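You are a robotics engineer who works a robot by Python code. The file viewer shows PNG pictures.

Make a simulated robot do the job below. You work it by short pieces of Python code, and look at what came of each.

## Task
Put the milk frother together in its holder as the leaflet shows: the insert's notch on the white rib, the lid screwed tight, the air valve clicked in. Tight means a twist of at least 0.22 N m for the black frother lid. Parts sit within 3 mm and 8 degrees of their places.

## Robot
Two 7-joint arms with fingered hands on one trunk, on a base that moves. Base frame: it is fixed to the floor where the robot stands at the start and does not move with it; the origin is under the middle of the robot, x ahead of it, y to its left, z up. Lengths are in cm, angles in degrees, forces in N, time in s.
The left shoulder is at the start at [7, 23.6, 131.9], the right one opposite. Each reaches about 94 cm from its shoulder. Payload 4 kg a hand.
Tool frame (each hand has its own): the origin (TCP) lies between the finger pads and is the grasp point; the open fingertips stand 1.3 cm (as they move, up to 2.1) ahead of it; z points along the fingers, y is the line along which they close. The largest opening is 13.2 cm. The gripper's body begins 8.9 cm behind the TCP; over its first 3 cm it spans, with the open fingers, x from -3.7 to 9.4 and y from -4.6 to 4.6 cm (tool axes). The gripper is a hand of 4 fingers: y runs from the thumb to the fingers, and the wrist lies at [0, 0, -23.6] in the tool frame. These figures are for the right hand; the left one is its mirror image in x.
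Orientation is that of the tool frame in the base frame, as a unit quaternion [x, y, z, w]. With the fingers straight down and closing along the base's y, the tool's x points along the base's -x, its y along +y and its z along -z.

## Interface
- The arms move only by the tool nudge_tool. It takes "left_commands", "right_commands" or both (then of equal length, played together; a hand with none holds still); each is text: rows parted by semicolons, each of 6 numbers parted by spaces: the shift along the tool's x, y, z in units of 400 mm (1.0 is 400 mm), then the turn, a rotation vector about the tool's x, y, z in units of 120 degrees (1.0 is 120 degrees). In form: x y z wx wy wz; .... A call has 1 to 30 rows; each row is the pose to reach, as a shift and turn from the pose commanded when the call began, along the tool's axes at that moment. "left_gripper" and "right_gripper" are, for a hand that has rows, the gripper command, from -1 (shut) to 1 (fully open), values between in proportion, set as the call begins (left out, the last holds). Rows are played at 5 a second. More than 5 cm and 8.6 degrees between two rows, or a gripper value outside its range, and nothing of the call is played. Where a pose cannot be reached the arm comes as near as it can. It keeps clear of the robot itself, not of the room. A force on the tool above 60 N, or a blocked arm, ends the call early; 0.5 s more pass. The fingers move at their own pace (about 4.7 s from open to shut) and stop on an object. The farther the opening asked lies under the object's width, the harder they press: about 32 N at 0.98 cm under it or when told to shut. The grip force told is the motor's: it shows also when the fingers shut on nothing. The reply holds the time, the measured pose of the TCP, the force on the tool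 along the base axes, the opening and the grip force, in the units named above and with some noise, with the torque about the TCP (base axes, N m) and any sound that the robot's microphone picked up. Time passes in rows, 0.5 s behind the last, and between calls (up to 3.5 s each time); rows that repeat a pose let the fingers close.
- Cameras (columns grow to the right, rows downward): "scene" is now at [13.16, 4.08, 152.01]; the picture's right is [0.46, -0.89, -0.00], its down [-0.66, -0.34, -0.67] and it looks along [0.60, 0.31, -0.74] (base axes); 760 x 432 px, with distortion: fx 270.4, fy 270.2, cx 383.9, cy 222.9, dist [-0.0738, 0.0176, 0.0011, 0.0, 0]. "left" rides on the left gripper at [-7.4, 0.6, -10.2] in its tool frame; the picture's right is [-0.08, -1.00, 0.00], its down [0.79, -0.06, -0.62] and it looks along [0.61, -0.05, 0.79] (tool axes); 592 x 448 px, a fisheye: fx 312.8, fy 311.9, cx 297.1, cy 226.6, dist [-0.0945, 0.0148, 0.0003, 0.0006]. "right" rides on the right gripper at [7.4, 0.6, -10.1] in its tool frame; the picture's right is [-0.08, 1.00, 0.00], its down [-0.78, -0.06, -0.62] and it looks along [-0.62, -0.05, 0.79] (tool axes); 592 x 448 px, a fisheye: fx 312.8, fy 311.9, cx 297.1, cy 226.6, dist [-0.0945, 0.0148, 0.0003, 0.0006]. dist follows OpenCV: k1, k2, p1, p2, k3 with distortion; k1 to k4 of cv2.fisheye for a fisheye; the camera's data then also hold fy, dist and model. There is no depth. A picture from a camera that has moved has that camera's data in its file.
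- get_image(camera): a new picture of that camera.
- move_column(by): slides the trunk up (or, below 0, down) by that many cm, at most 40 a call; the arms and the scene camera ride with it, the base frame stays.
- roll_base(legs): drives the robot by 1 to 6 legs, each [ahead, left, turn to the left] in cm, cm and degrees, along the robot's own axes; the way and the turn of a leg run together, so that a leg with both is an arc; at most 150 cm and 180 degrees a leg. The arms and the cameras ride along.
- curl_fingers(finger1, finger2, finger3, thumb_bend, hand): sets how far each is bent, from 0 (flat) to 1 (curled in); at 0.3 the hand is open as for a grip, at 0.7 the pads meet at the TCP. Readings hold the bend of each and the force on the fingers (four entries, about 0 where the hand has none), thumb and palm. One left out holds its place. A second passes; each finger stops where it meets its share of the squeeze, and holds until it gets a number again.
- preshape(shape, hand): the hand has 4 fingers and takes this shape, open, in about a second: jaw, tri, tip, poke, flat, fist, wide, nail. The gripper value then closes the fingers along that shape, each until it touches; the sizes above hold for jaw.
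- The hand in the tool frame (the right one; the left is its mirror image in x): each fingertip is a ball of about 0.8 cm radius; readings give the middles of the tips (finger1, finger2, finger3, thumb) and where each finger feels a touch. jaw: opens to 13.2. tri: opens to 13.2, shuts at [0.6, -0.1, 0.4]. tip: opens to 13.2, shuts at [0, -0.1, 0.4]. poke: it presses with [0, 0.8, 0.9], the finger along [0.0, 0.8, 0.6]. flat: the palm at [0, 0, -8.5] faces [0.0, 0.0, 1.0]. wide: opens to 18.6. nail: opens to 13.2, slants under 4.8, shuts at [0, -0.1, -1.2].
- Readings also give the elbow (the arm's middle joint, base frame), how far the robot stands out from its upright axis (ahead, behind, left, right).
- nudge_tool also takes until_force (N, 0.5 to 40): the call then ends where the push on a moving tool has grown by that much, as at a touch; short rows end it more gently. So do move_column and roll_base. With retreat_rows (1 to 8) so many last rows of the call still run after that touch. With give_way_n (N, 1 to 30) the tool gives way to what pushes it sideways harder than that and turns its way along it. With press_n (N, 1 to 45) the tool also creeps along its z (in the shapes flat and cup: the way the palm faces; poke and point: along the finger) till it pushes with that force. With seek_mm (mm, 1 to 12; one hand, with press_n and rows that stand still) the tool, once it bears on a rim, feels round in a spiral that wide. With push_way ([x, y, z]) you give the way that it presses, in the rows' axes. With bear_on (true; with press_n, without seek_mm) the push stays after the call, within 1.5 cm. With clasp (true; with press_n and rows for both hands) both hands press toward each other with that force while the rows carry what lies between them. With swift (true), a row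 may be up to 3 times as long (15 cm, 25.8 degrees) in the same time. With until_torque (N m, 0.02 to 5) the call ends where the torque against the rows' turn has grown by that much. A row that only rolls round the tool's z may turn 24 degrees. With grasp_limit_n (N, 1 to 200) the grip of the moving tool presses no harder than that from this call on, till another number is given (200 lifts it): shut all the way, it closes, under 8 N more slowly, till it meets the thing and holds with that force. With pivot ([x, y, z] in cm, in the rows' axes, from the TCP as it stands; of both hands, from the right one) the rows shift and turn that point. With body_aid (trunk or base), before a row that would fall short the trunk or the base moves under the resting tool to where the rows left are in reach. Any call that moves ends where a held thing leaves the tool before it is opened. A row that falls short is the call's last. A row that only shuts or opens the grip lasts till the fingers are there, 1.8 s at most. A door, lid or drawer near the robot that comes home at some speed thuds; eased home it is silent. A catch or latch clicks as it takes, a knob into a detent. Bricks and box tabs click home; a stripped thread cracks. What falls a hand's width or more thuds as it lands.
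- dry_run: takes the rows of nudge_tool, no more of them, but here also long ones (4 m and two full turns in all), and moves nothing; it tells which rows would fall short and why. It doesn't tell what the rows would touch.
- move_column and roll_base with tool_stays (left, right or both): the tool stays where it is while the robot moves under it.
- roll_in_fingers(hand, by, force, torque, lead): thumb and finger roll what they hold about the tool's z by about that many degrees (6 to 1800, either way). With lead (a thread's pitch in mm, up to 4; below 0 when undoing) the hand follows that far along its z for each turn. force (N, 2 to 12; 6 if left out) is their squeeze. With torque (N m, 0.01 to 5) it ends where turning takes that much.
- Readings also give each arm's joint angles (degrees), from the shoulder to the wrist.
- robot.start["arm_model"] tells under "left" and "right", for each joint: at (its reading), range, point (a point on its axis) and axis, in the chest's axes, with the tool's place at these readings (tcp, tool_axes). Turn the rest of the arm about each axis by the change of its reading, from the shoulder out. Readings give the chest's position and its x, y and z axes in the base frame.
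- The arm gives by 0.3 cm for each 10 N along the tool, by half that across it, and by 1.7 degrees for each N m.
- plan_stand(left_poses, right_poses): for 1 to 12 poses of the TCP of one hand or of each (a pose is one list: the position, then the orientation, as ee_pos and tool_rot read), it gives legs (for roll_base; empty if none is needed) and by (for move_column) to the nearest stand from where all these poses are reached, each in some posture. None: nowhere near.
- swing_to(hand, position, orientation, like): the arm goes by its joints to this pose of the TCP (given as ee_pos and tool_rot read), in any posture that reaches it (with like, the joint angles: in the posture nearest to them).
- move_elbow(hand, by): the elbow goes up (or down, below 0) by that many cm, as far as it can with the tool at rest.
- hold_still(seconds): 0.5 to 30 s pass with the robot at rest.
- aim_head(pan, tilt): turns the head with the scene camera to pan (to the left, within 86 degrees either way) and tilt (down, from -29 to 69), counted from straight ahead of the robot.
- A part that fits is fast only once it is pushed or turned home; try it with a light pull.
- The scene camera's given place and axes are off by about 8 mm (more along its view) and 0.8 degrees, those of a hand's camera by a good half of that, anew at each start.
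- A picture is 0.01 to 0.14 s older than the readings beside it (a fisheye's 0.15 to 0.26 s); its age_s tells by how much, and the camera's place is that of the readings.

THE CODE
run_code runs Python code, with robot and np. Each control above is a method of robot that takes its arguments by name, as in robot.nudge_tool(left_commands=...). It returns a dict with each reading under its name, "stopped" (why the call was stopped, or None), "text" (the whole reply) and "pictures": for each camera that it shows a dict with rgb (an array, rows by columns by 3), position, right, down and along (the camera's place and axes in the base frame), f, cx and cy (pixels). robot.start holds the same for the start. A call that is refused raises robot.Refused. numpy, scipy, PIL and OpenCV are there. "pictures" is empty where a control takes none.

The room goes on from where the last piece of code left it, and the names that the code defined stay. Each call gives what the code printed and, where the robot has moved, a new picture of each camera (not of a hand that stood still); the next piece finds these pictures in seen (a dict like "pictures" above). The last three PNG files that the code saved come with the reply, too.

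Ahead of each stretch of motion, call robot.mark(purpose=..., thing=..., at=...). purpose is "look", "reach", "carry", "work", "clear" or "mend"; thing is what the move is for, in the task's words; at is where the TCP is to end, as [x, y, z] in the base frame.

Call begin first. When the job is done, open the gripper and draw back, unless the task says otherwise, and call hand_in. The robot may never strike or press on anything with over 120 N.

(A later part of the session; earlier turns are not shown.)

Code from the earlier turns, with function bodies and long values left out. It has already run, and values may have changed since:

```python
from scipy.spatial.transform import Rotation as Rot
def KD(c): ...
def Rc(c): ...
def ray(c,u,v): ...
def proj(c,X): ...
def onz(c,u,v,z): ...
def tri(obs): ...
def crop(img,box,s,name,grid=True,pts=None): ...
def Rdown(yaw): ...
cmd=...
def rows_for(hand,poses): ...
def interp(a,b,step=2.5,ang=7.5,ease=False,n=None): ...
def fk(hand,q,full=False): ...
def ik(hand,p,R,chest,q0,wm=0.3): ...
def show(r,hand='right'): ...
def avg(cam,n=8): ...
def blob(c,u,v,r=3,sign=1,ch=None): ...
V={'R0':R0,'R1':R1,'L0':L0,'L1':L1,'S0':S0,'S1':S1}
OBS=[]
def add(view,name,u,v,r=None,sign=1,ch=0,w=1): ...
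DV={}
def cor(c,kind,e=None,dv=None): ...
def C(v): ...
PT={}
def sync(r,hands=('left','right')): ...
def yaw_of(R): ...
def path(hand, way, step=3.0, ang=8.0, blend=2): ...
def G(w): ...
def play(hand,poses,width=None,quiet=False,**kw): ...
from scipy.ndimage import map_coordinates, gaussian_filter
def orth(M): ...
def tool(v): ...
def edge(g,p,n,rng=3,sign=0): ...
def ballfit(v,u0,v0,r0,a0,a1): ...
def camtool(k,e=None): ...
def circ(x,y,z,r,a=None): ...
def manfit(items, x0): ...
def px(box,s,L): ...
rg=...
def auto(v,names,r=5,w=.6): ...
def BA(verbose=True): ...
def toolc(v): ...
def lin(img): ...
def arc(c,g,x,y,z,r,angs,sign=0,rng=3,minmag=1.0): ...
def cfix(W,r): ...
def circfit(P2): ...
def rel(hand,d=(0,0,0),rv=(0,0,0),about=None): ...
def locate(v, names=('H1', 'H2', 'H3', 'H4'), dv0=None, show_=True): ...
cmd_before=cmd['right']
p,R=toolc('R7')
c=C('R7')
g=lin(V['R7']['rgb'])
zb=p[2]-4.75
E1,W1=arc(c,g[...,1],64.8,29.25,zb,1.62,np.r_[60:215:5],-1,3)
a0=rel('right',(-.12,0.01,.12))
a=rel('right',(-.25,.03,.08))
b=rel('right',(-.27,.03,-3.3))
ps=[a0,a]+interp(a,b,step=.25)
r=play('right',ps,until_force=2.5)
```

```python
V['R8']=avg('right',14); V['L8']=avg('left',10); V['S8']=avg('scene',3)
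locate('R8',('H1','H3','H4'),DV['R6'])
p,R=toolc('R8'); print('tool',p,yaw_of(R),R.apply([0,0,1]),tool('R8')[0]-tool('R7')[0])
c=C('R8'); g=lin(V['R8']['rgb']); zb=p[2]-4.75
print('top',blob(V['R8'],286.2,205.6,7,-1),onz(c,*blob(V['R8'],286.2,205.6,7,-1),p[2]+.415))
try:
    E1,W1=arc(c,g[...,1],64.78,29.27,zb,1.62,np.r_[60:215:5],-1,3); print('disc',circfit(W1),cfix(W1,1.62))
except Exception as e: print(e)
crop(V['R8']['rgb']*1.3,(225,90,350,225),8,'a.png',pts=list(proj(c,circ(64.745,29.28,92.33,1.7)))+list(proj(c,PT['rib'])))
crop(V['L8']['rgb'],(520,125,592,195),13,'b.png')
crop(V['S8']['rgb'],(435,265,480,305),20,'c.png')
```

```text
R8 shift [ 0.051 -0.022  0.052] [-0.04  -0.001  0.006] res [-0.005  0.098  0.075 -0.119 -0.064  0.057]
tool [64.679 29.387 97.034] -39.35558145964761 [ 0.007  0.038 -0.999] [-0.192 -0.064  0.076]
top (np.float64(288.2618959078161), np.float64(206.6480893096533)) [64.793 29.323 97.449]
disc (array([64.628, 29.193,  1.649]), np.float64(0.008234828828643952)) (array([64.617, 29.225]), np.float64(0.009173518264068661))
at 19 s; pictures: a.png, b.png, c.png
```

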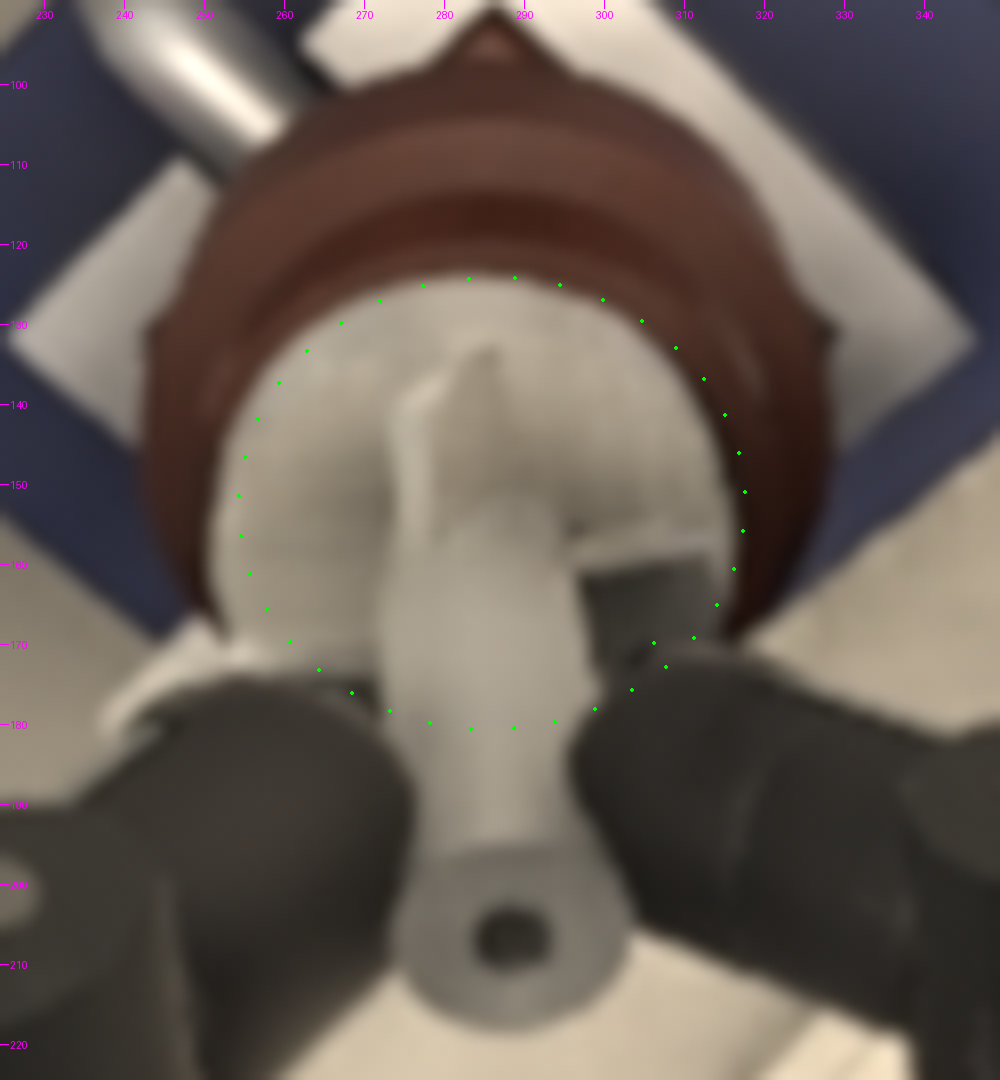

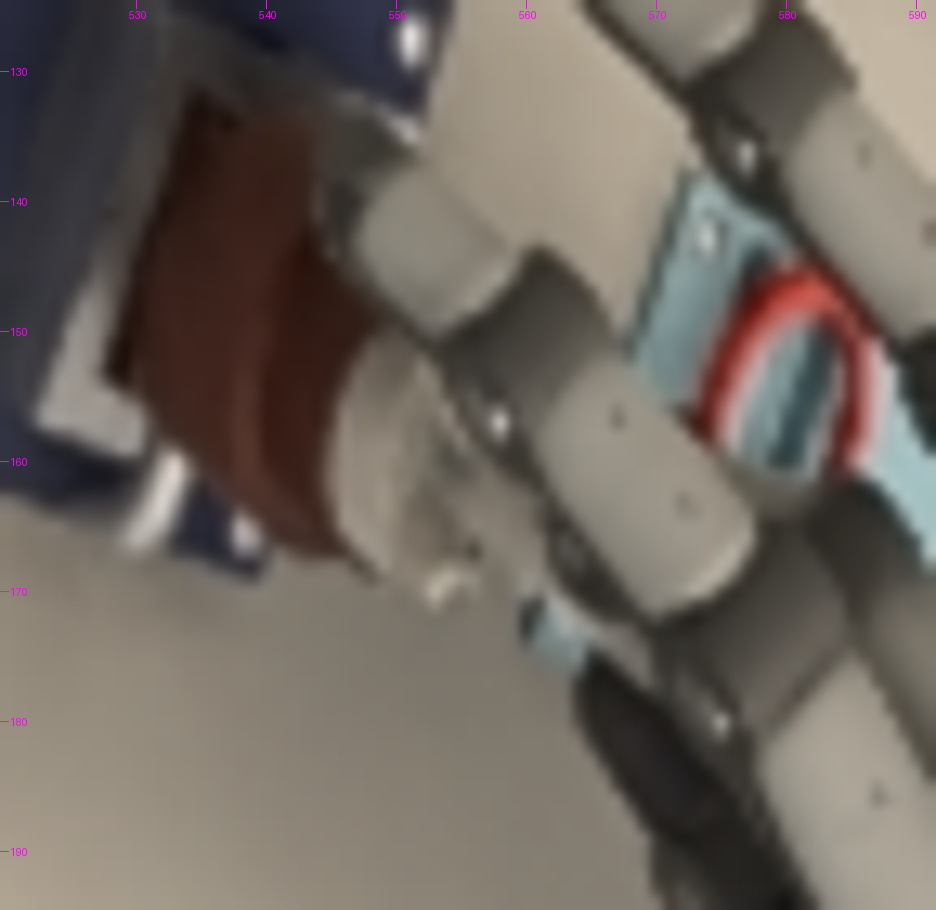

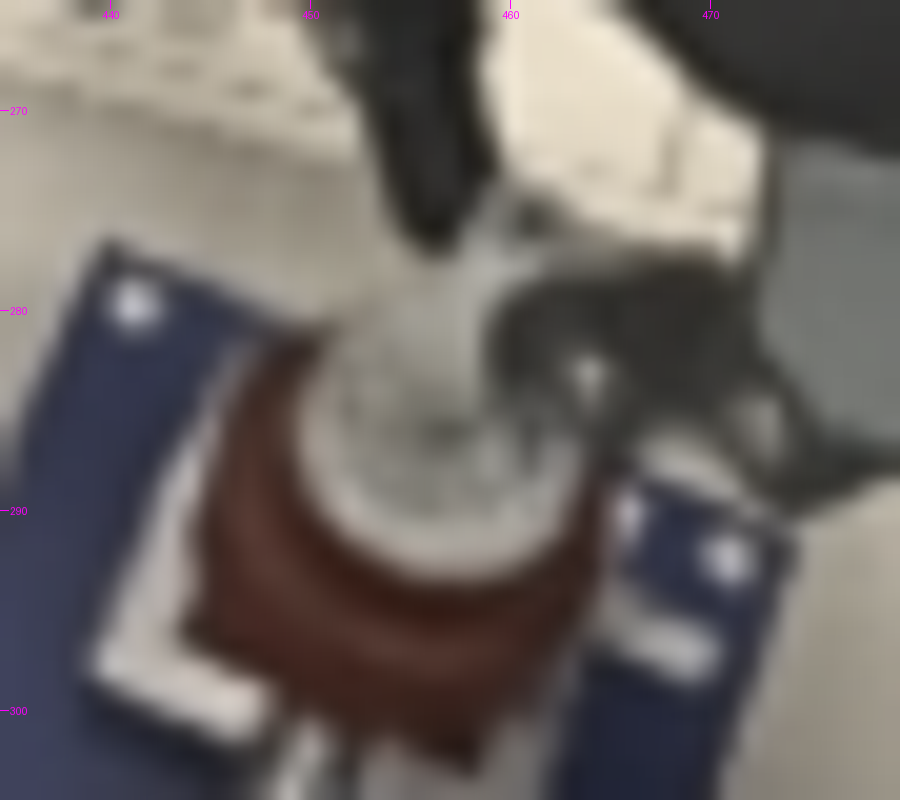

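```python
def enh(img,lo,hi,s=1.5,k=1.2):
    g=img.mean(2); g=g+k*(g-gaussian_filter(g,s)); g=(g-lo)/(hi-lo)*255; return np.repeat(g[...,None],3,2)
crop(enh(V['R2']['rgb'],50,170),(230,55,300,125),14,'a.png')
crop(enh(V['R3']['rgb'],50,190),(248,118,325,195),13,'b.png')
crop(enh(V['R8']['rgb'],70,200),(245,118,322,195),13,'c.png')
```

```text
at 19 s; pictures: a.png, b.png, c.png
```

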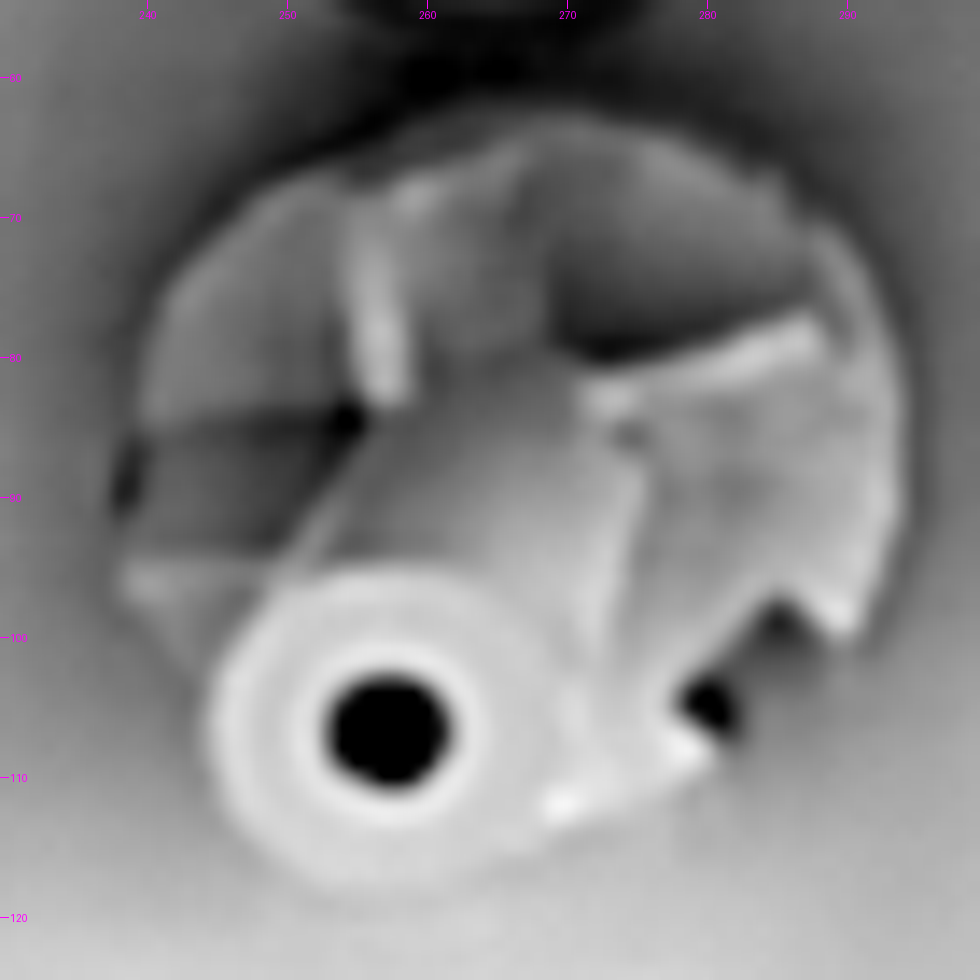

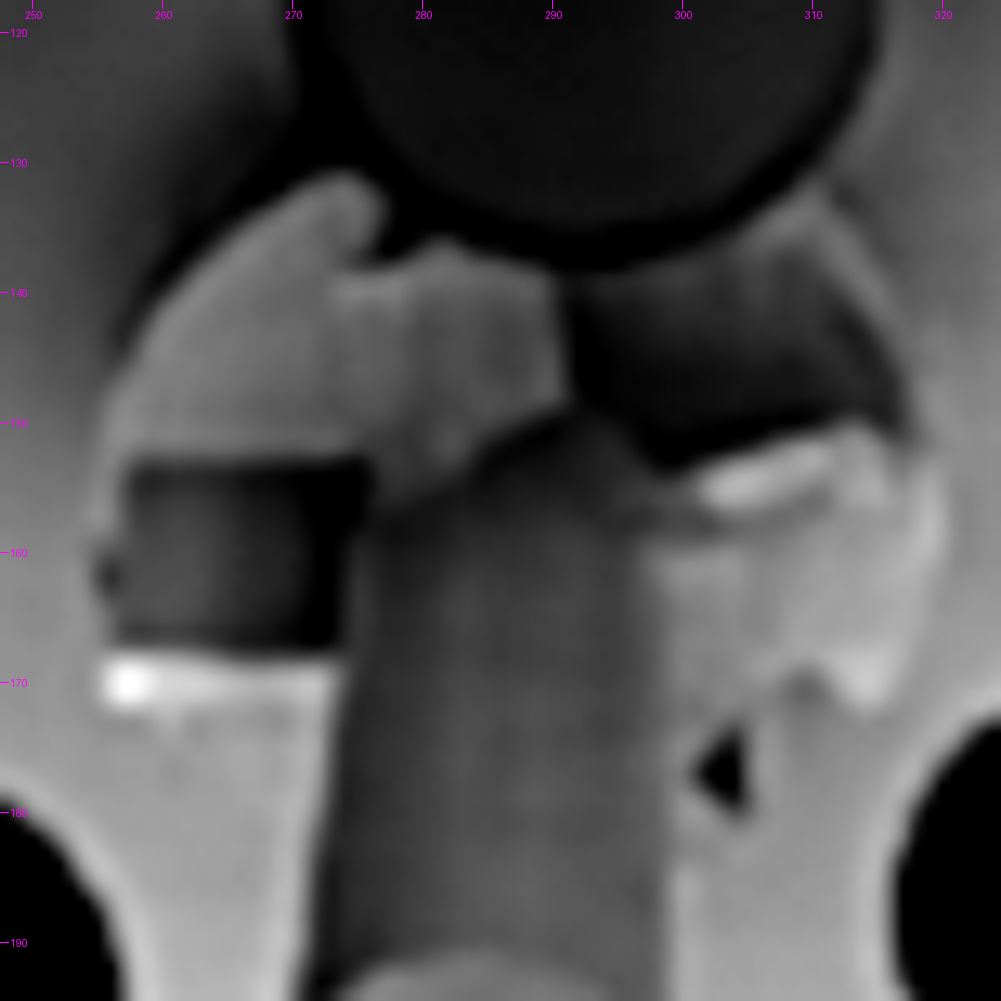

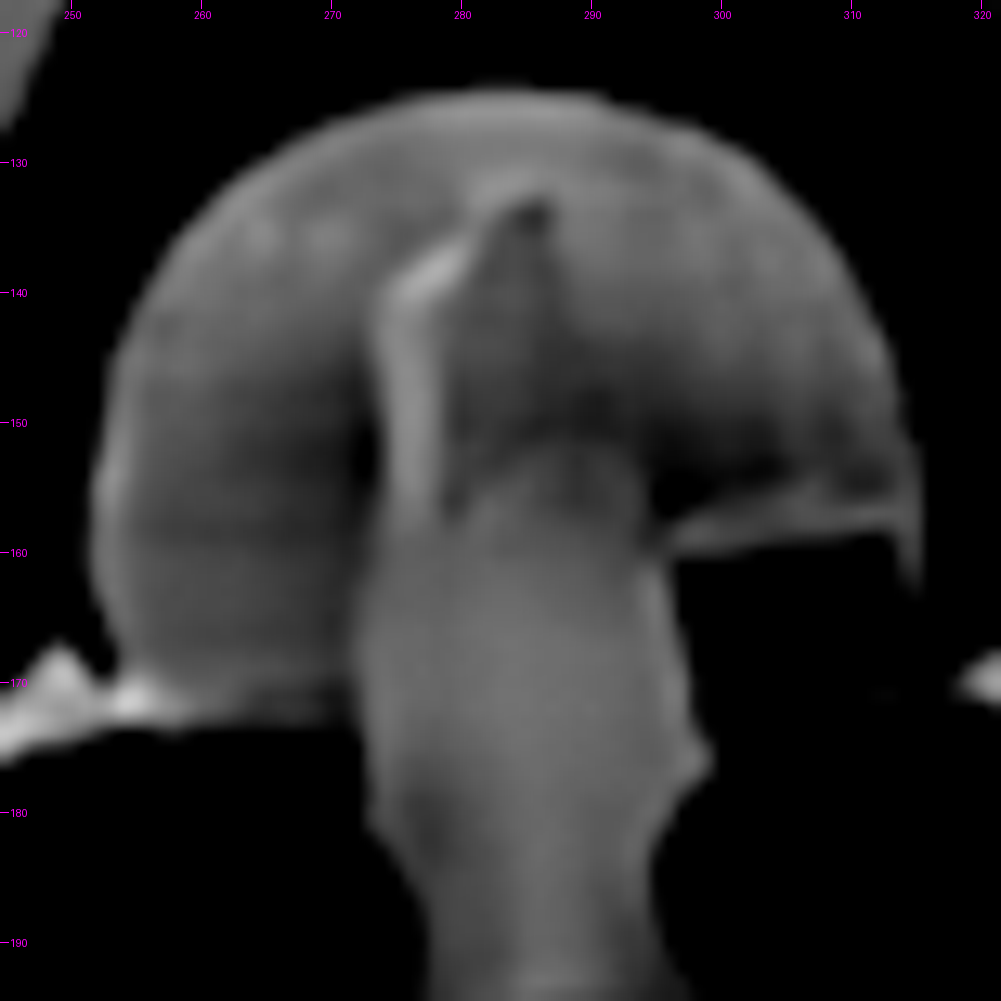

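```python
def ins_frame(top,bot):
    z=np.array(top)-np.array(bot); z/=np.linalg.norm(z); Q=Rot.from_rotvec(np.cross([0,0,1],z)); return np.array(top),Q
def inframe(v,fr,uv,depth):
    o,d=ray(C(v),*uv); t,Q=fr; o=Q.inv().apply(o-t); d=Q.inv().apply(d); return (o+d*(-depth-o[2])/d[2])[:2]
FR={'R2':ins_frame(PT['I2'],PT['I2']-[0,0,5]),'R3':ins_frame(PT['I2'],PT['I2']-[0,0,5]),
    'R6':ins_frame([64.791,29.382,98.091],[64.764,29.337,92.93]),'R7':ins_frame([64.874,29.311,97.485],[64.955,29.246,92.32]),'R8':ins_frame([64.793,29.323,97.449],[64.617,29.225,92.28])}
F={'R2':[(238.3,96),(288,78.3),(255.3,69)],'R3':[(255.7,170.2),(316,151.5),(276,138.5)],'R8':[(253,171.5),(314,157),(275.7,140.5)]}
for dep in (2.8,3.1):
  for v in F:
    Q=np.array([inframe(v,FR[v],u,dep) for u in F[v]]); d=Q[1]-Q[0]; e=Q[2]-(Q[0]+Q[1])/2
    print(dep,v,np.degrees(np.arctan2(Q[:,1],Q[:,0])),np.hypot(*Q.T),'line',np.degrees(np.arctan2(d[1],d[0])),np.degrees(np.arctan2(e[1],e[0])))
def linefit(v,x0,x1,y0,y1,sign,dep):
    g=lin(V[v]['rgb'])[...,1]; E=[edge(g,(x,y0+(y1-y0)*(x-x0)/(x1-x0)),(0,1),2.5,sign)[0] for x in np.arange(x0,x1+.1)]
    Q=np.array([inframe(v,FR[v],e,dep) for e in E]); k=np.polyfit(Q[:,0],Q[:,1],1); m=Q.mean(0); return round(np.degrees(np.arctan(k[0])),1),m,round(np.polyval(k,np.sign(m[0])),3)
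print('right fin',linefit('R2',274,286,81,77.5,1,3),linefit('R3',300,312,153.7,150.3,1,3),linefit('R6',300,312,162.3,160.3,-1,3),linefit('R7',301,313,164,161.5,-1,3),linefit('R8',299,311,161,159.2,-1,3),sep='\n')
print('left fin base',linefit('R2',242,253,85,83.5,-1,4.5),linefit('R3',259,273,153,153,-1,4.5),linefit('R7',258,272,157,157,-1,4.5),sep='\n')
for v,L in (('R2',((290,101),(285.2,96.8),(277.5,104.3),(281.3,108))),('R3',((314.5,172.5),(309.5,168.3),(300.7,177),(305,181)))):
    Q=np.array([inframe(v,FR[v],u,4.45) for u in L]); print('notch',v,np.degrees(np.arctan2(Q[:,1],Q[:,0])),np.hypot(*Q.T))
print('rib',PT['rib'],[onz(C('R1'),u,172.2,92.25) for u in (372.3,377.3)])
```

```text
2.8 R2 [  -0.608 -153.558  -80.479] [1.393 1.607 1.504] line -166.09884517824855 -76.33563014111776
2.8 R3 [  -5.132 -149.25   -79.847] [1.446 1.667 1.684] line -165.87724860213933 -75.9118634789621
2.8 R8 [-140.223   76.738  149.068] [1.52  1.554 1.741] line 58.46774931639936 150.11385378261417
3.1 R2 [   2.201 -155.255  -78.548] [1.457 1.571 1.468] line -166.09884517824855 -76.33563014111778
3.1 R3 [   1.097 -153.73   -77.899] [1.5   1.606 1.57 ] line -165.87724860213936 -75.9118634789621
3.1 R8 [-134.197   71.276  150.077] [1.538 1.521 1.621] line 58.46774931639937 150.11385378261411
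right fin
(np.float64(12.1), array([-0.991, -0.656]), np.float64(-0.658))
(np.float64(12.3), array([-0.975, -0.744]), np.float64(-0.75))
(np.float64(58.8), array([0.31 , 1.071]), np.float64(2.212))
(np.float64(59.1), array([0.318, 1.087]), np.float64(2.225))
(np.float64(54.9), array([0.238, 1.078]), np.float64(2.163))
left fin base
(np.float64(-3.4), array([ 1.077, -0.338]), np.float64(-0.334))
(np.float64(-6.5), array([ 1.086, -0.219]), np.float64(-0.209))
(np.float64(46.9), array([-0.925, -0.594]), np.float64(-0.674))
notch R2 [140.646 143.68  114.701 117.109] [1.744 1.35  1.373 1.706]
notch R3 [138.721 140.509 112.614 115.47 ] [1.766 1.399 1.5   1.831]
rib [66.288 29.32  92.235] [array([66.294, 28.972, 92.25 ]), array([66.321, 29.653, 92.25 ])]
at 19 s; pictures: none, as the robot has not moved
```

```python
cmd['right']=(cmd['right'][0],cmd_before[1])
tgt=rel('right',(0.11,0.05,.15),(0,0,6),about=(0.03,-0.12,-2.5))
r=play('right',interp(cmd['right'],tgt,n=3))
```

```text
t 20.5 stopped None
  ee_pos [64.67, 29.49, 96.83]
  tool_rot [0.287, 0.958, 0.019, -0.001]
  ft_force [0.1, -1.2, 0.1]
  ft_torque [0.03, 0.03, -0.02]
  width 0.82
  grasp_force 4.3
  finger forces [0.1, 3.8, 0.1, 0.0, 4.1, 0.0]
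  fingertips [[2.34, 8.56, -0.07], [0.01, 1.07, 0.53], [-2.34, 8.5, 0.07], [-0.06, -1.48, 0.28]]
  joint angles [101.4, 5.4, -112.2, 89.0, -66.7, 11.2, 117.4]
  chest [13.5, 27.07, 131.91] [13.07, 26.62, -0.0]
  yaw -33.37 z axis [  0.515   2.118 -57.259]
  * right_touch [None, [-0.2, 0.46, 0.44], None, [-0.13, -0.67, 0.37]]
  * right joints allow a turn about the tool's z of [60.0, -310.0]
at 20 s; pictures: scene, right
```

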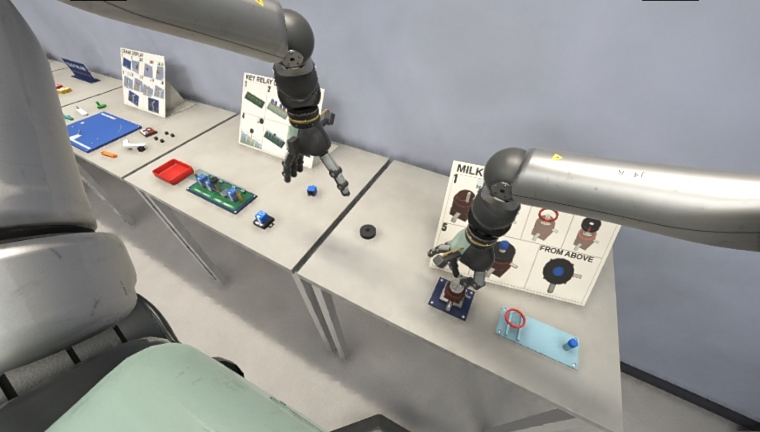

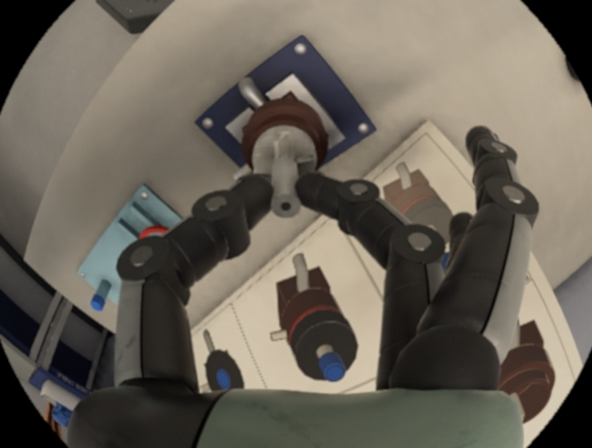

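```python
def chk(v,prev):
    V[v]=avg('right',14); locate(v,('H1','H3','H4'),DV[prev])
    p,R=toolc(v); print('tool',p,yaw_of(R),R.apply([0,0,1]),tool(v)[0]-tool(prev)[0])
    c=C(v); g=lin(V[v]['rgb']); zb=p[2]-4.75
    b=blob(V[v],287,206,7,-1); top=onz(c,*b,p[2]+.415); print('top',b,top)
    E1,W1=arc(c,g[...,1],64.75,29.28,zb,1.62,np.r_[65:215:5],-1,3); x=cfix(W1,1.62)[0]; print('disc',circfit(W1),x)
    FR[v]=ins_frame(top,[*x,zb]); print('fin',linefit(v,300,312,162,160,-1,3))
    crop(V[v]['rgb']*1.3,(225,90,350,225),8,'a.png',pts=list(proj(c,circ(64.745,29.28,92.33,1.7)))+list(proj(c,PT['rib'])))
    crop(enh(V[v]['rgb'],70,200),(245,118,322,195),13,'c.png')
chk('R9','R8')
```

```text
R9 shift [ 0.055 -0.066  0.142] [-0.067 -0.087  0.114] res [-0.231 -0.105  0.24  -0.038 -0.075  0.22 ]
tool [64.597 29.478 97.126] -33.48240570366826 [ 0.008  0.037 -0.999] [-0.079  0.15  -0.001]
top (np.float64(285.2999573526379), np.float64(205.89516192815708)) [64.614 29.36  97.541]
disc (array([64.651, 29.26 ,  1.659]), np.float64(0.006084274615577742)) [64.615 29.292]
fin (np.float64(61.2), array([0.23 , 1.124]), np.float64(2.525))
at 20 s; pictures: a.png, c.png
```

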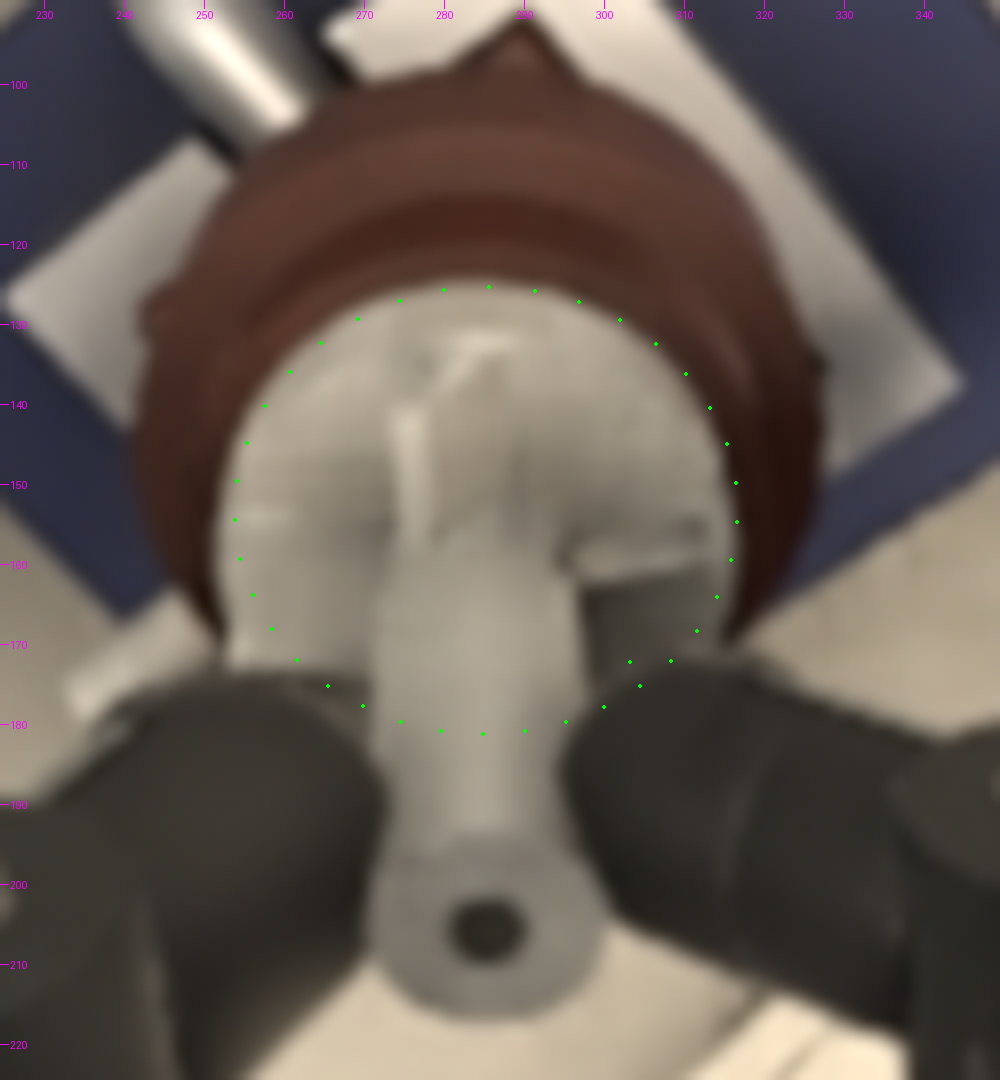

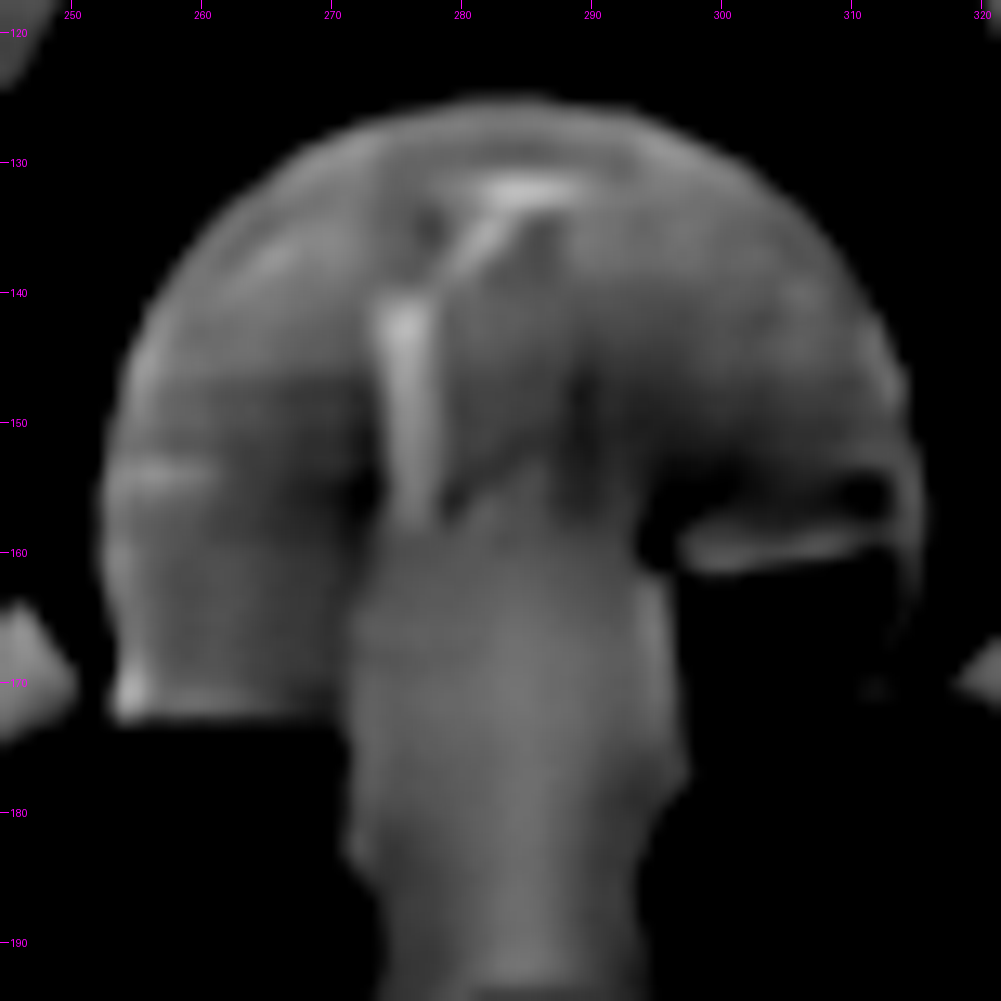

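```python
cmd_before=cmd['right']
ps=[rel('right',(.08,-.01,-.02)),rel('right',(.12,-.01,-.08)),rel('right',(.13,-.01,-.17)),rel('right',(.13,-.01,-.3))]
ps+=interp(ps[-1],rel('right',(.13,-.03,-3.4)),step=.25)
r=play('right',ps,until_force=3)
```

```text
t 22.2 stopped stopped in row 6 (right hand): the force on the tool changed by as much as was asked; the commanded pose now lies on the row's line, as far along as the tool got
  ee_pos [64.8, 29.47, 96.74]
  tool_rot [0.287, 0.958, 0.02, -0.001]
  ft_force [0.9, -0.5, 0.7]
  ft_torque [-0.01, 0.02, 0.02]
  width 0.82
  grasp_force 5.2
  finger forces [0.0, 4.5, 0.1, 0.0, 4.7, 0.0]
  fingertips [[2.33, 8.14, 0.22], [0.01, 1.07, 0.53], [-2.34, 8.05, 0.19], [-0.06, -1.48, 0.28]]
  joint angles [101.1, 5.5, -112.3, 88.8, -66.6, 11.0, 117.2]
  chest [13.49, 27.07, 131.91] [13.08, 26.63, -0.0]
  yaw -33.37 z axis [  0.548   2.227 -57.254]
  * right_touch [None, [-0.18, 0.46, 0.54], None, [-0.04, -0.68, 0.43]]
  * right joints allow a turn about the tool's z of [60.0, -310.0]
  * stopped in row 6 (right hand) the force on the tool changed by as much as was asked; the commanded pose now lies on the row's line, as far along as the tool got
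at 22 s; pictures: scene
```

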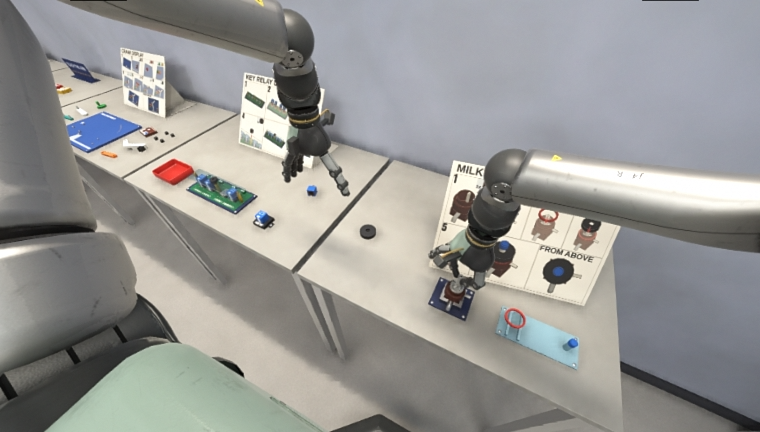

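```python
try: chk('R10','R9')
except Exception as e:
    print(e); crop(V['R10']['rgb']*1.3,(205,90,370,245),6,'a.png')
V['L10']=avg('left',8); crop(V['L10']['rgb'],(500,110,592,195),10,'b.png')
```

```text
R10 shift [-0.013  0.011  0.086] [-0.008 -0.02   0.024] res [-0.1    0.016  0.082 -0.079  0.003  0.07 ]
tool [64.773 29.423 96.894] -33.3581279667813 [ 0.009  0.04  -0.999] [ 0.243 -0.148 -0.17 ]
top (np.float64(286.600177481187), np.float64(205.6727566377964)) [64.813 29.35  97.309]
disc (array([64.722, 29.267,  1.579]), np.float64(0.03303123772455902)) [64.757 29.235]
fin (np.float64(62.9), array([0.234, 1.123]), np.float64(2.619))
at 22 s; pictures: a.png, c.png, b.png
```

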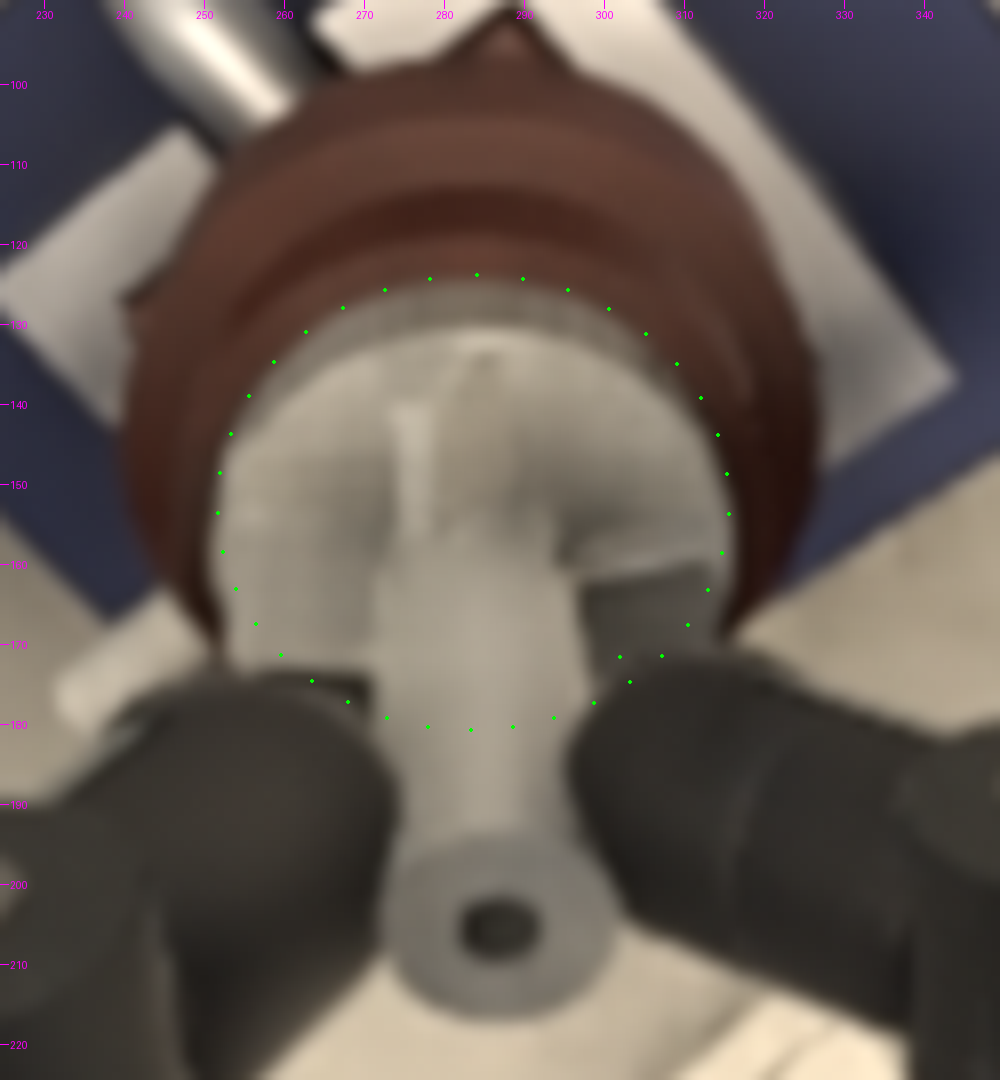

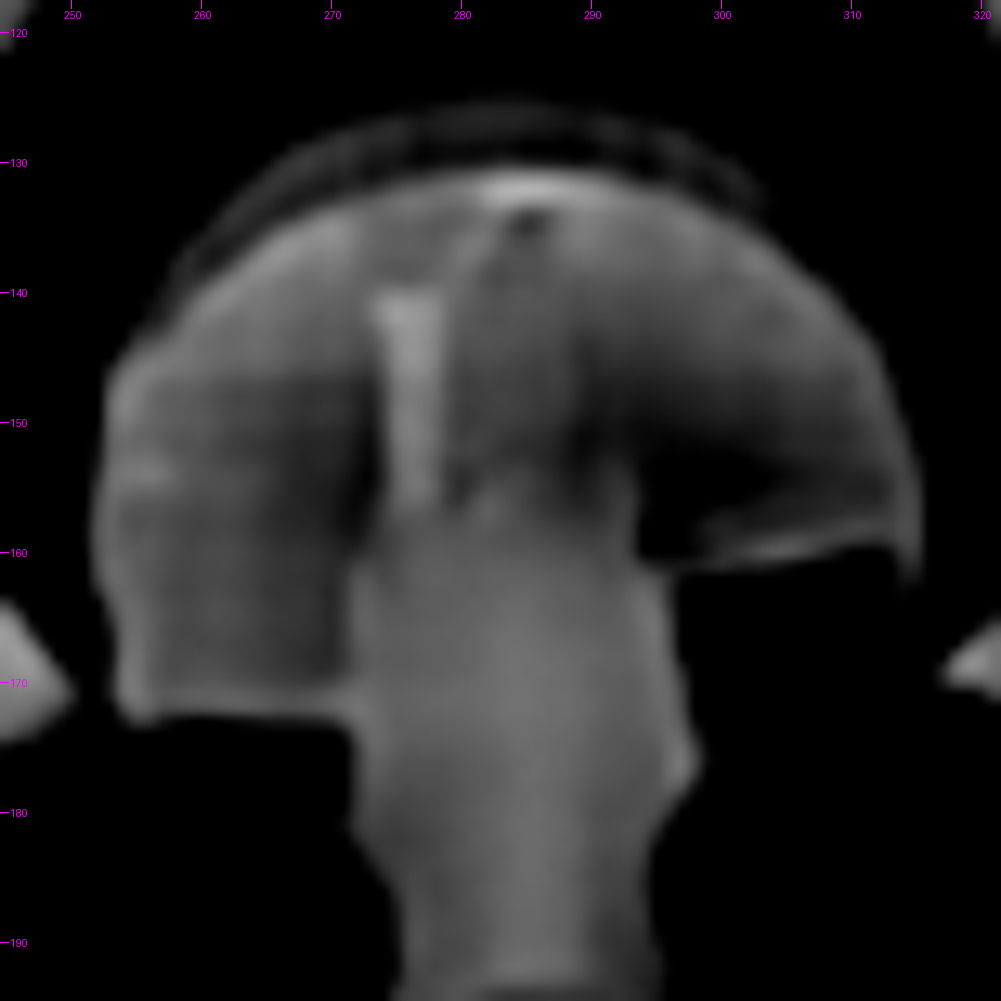

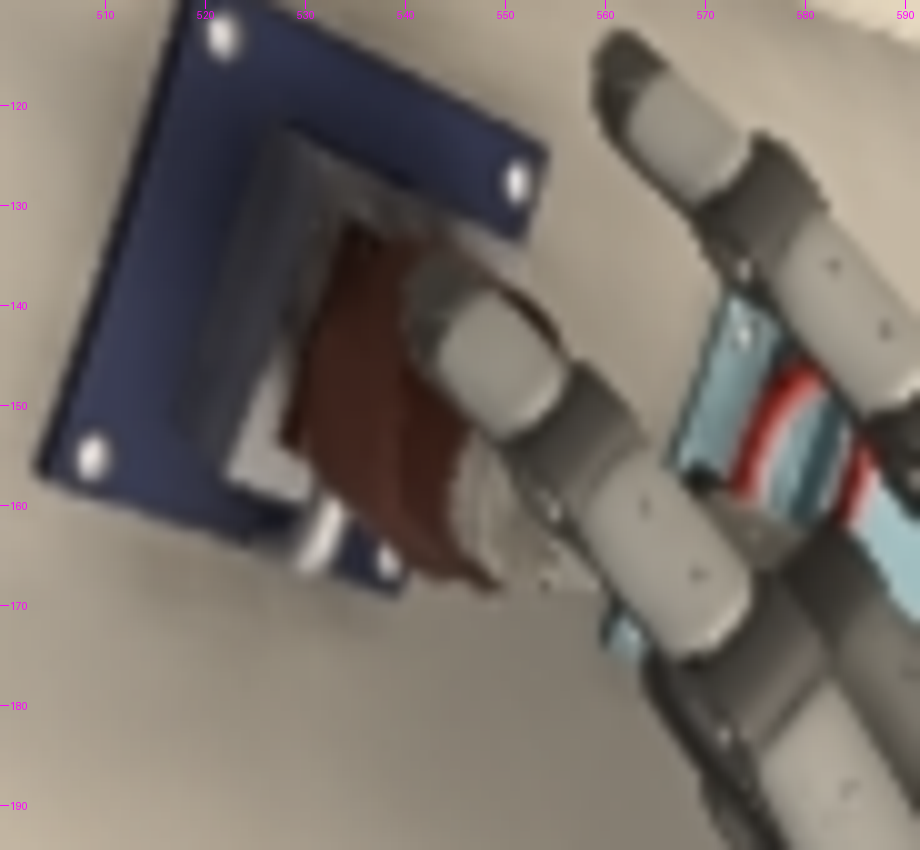

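```python
cmd['right']=(cmd['right'][0],cmd_before[1])
robot.mark(purpose='work',thing='insert',at=[64.8,29.45,93.9])
ps=[rel('right',(0,0,0),(0,0,a),about=(0.02,-0.11,-2.5)) for a in (-1,-2,-2.8,-3.5,-4.1,-4.5,-4.5)]
pw=cmd['right'][1].inv().apply([0,0,-1])
r=play('right',ps,press_n=2,push_way=[float(x) for x in pw]); Rcmd=ps[-1][1]
print(r['text'][-300:])
```

```text
t 23.9 stopped None
  ee_pos [64.78, 29.54, 96.22]
  tool_rot [0.324, 0.946, 0.018, -0.002]
  ft_force [0.4, 0.1, 0.2]
  ft_torque [-0.03, -0.02, -0.02]
  width 0.82
  grasp_force 4.9
  finger forces [0.1, 4.5, 0.0, 0.1, 4.7, 0.0]
  fingertips [[2.33, 8.14, 0.22], [0.01, 1.07, 0.53], [-2.34, 8.05, 0.19], [-0.06, -1.48, 0.28]]
  joint angles [100.0, 5.2, -111.8, 88.0, -67.3, 10.3, 121.0]
  chest [13.51, 27.07, 131.91] [13.07, 26.62, -0.0]
  yaw -37.83 z axis [  0.451   2.025 -57.262]
  * right_touch [None, [-0.2, 0.56, 0.48], None, [-0.19, -0.54, 0.27]]
  * right joints allow a turn about the tool's z of [50.0, -310.0]
l's z of: [50.0, -310.0]
trunk travel left (down, up): [-79.8, 14.2]
robot x, y, heading: [13.07, 26.62, -0.0]
stands out: [61.8, 28.8, 53.3, 30.6]
chest position: [13.51, 27.07, 131.91]
chest axes: [[1.0, 0.0012, -0.0038], [-0.0012, 1.0, -0.0014], [0.0038, 0.0014, 1.0]]
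head pan, tilt: [27.2, 47.8]
at 24 s; pictures: scene, right
```

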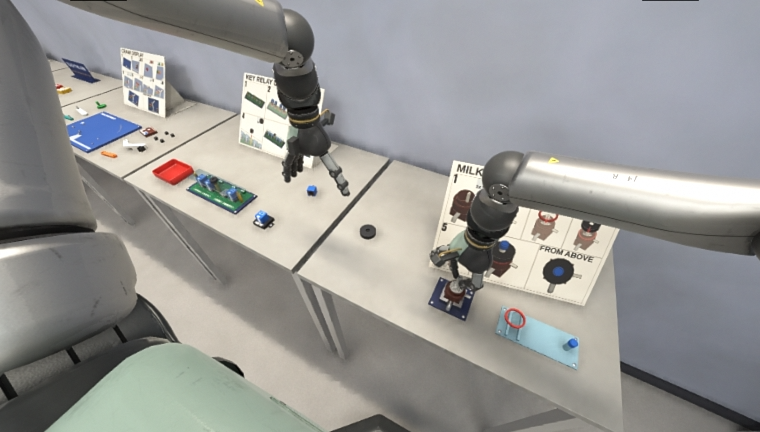

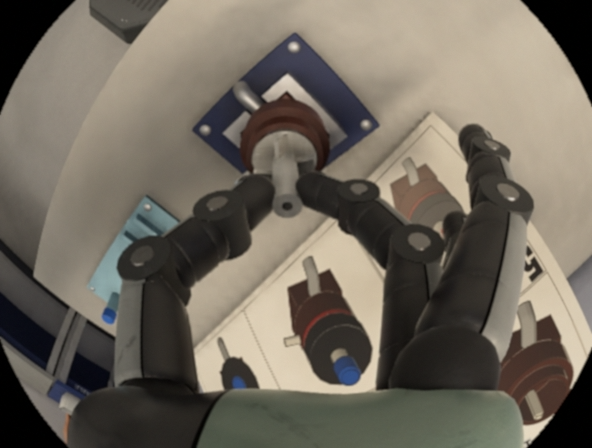

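```python
cmd['right']=(cmd['right'][0],Rcmd)
robot.mark(purpose='carry',thing='insert',at=[64.8,29.45,93.9])
ps=interp(cmd['right'],rel('right',(0,-.05,-2.8)),step=.28)
r=play('right',ps,until_force=4)
```

```text
t 26.8 stopped stopped in row 11 (right hand): the force on the tool changed by as much as was asked; the commanded pose now lies on the row's line, as far along as the tool got
  ee_pos [64.85, 29.5, 93.6]
  tool_rot [0.323, 0.946, 0.018, -0.003]
  ft_force [-0.5, 0.3, 2.4]
  ft_torque [0.01, -0.03, -0.03]
  width 0.77
  grasp_force 7.4
  finger forces [0.0, 6.4, 0.1, 0.1, 6.9, 0.1]
  fingertips [[2.29, 7.74, 0.38], [-0.01, 1.05, 0.52], [-2.29, 7.77, 0.34], [-0.06, -1.48, 0.28]]
  joint angles [97.3, 4.7, -113.0, 86.5, -65.9, 8.3, 120.1]
  chest [13.46, 27.07, 131.91] [13.07, 26.62, -0.0]
  yaw -37.72 z axis [  0.341   2.063 -57.262]
  * right_touch [None, [-0.05, 0.45, 0.49], None, [-0.1, -0.67, 0.4]]
  * right joints allow a turn about the tool's z of [60.0, -310.0]
  * stopped in row 11 (right hand) the force on the tool changed by as much as was asked; the commanded pose now lies on the row's line, as far along as the tool got
at 27 s; pictures: scene, right
```

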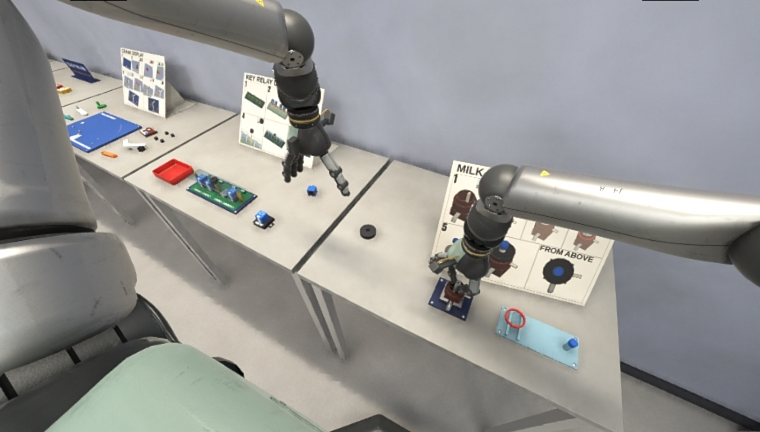

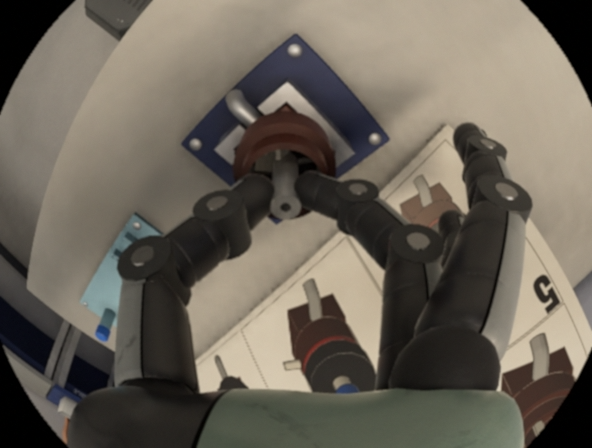

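```python
v='R11';V[v]=avg('right',12); locate(v,('H1','H3','H4'),DV['R10'])
p,R=toolc(v); print('tool',p,yaw_of(R)); c=C(v)
b=blob(V[v],287,206,7,-1); print('top',b,onz(c,*b,p[2]+.415))
crop(V[v]['rgb']*1.3,(205,90,370,245),6,'a.png')
V['S11']=avg('scene',3); crop(V['S11']['rgb'],(425,260,490,320),14,'c.png')
print('ring',manfit(rg,[66,13,87.5,2.3]))
def red(img): 
    l=lin(img); return l[...,0]-l[...,1]
for vv in ('R2','R3','R1','L0'):
    for z in (87.3,87.55):
        Eo,Wo=arc(C(vv),red(V[vv]['rgb']),65.97,13.44,z,2.55,np.r_[0:360:8],-1,3); Ei,Wi=arc(C(vv),red(V[vv]['rgb']),65.97,13.44,z,2.05,np.r_[0:360:8],1,3)
        print(vv,z,circfit(Wo),circfit(Wi))
crop(V['R3']['rgb']*1.2,(240,235,375,320),8,'b.png')
```

```text
R11 shift [0.038 0.065 0.025] [0.003 0.001 0.007] res [-0.075  0.096  0.175 -0.032 -0.081 -0.067]
tool [64.759 29.484 93.854] -37.670285193432676
top (np.float64(284.84775577126453), np.float64(206.78551867793354)) [64.786 29.324 94.269]
ring (array([65.959, 13.427, 87.635,  2.289]), np.float64(0.040049657177183506))
R2 87.3 (array([66.031, 13.789,  2.576]), np.float64(0.012168895219215728)) (array([66.027, 13.788,  2.1  ]), np.float64(0.011493885790075556))
R2 87.55 (array([65.987, 13.59 ,  2.546]), np.float64(0.01376727665369917)) (array([65.981, 13.584,  2.061]), np.float64(0.0149096015951002))
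R3 87.3 (array([66.047, 14.055,  2.602]), np.float64(0.009983937936008467)) (array([66.033, 13.977,  2.114]), np.float64(0.007987399323560369))
R3 87.55 (array([66.005, 13.713,  2.559]), np.float64(0.013505121318613034)) (array([65.997, 13.682,  2.065]), np.float64(0.013132013258373272))
R1 87.3 (array([66.234, 13.324,  2.607]), np.float64(0.043304896454053624)) (array([66.219, 13.341,  1.99 ]), np.float64(0.049235942270476805))
R1 87.55 (array([66.107, 13.369,  2.59 ]), np.float64(0.0416790931269116)) (array([66.095, 13.394,  1.975]), np.float64(0.04694171401379089))
L0 87.3 (array([66.074, 12.968,  2.582]), np.float64(0.028732266578357472)) (array([66.048, 13.02 ,  2.035]), np.float64(0.042904684959421714))
L0 87.55 (array([66.031, 13.169,  2.561]), np.float64(0.02896624140307453)) (array([65.999, 13.207,  2.019]), np.float64(0.039697196429998007))
at 27 s; pictures: a.png, c.png, b.png
```

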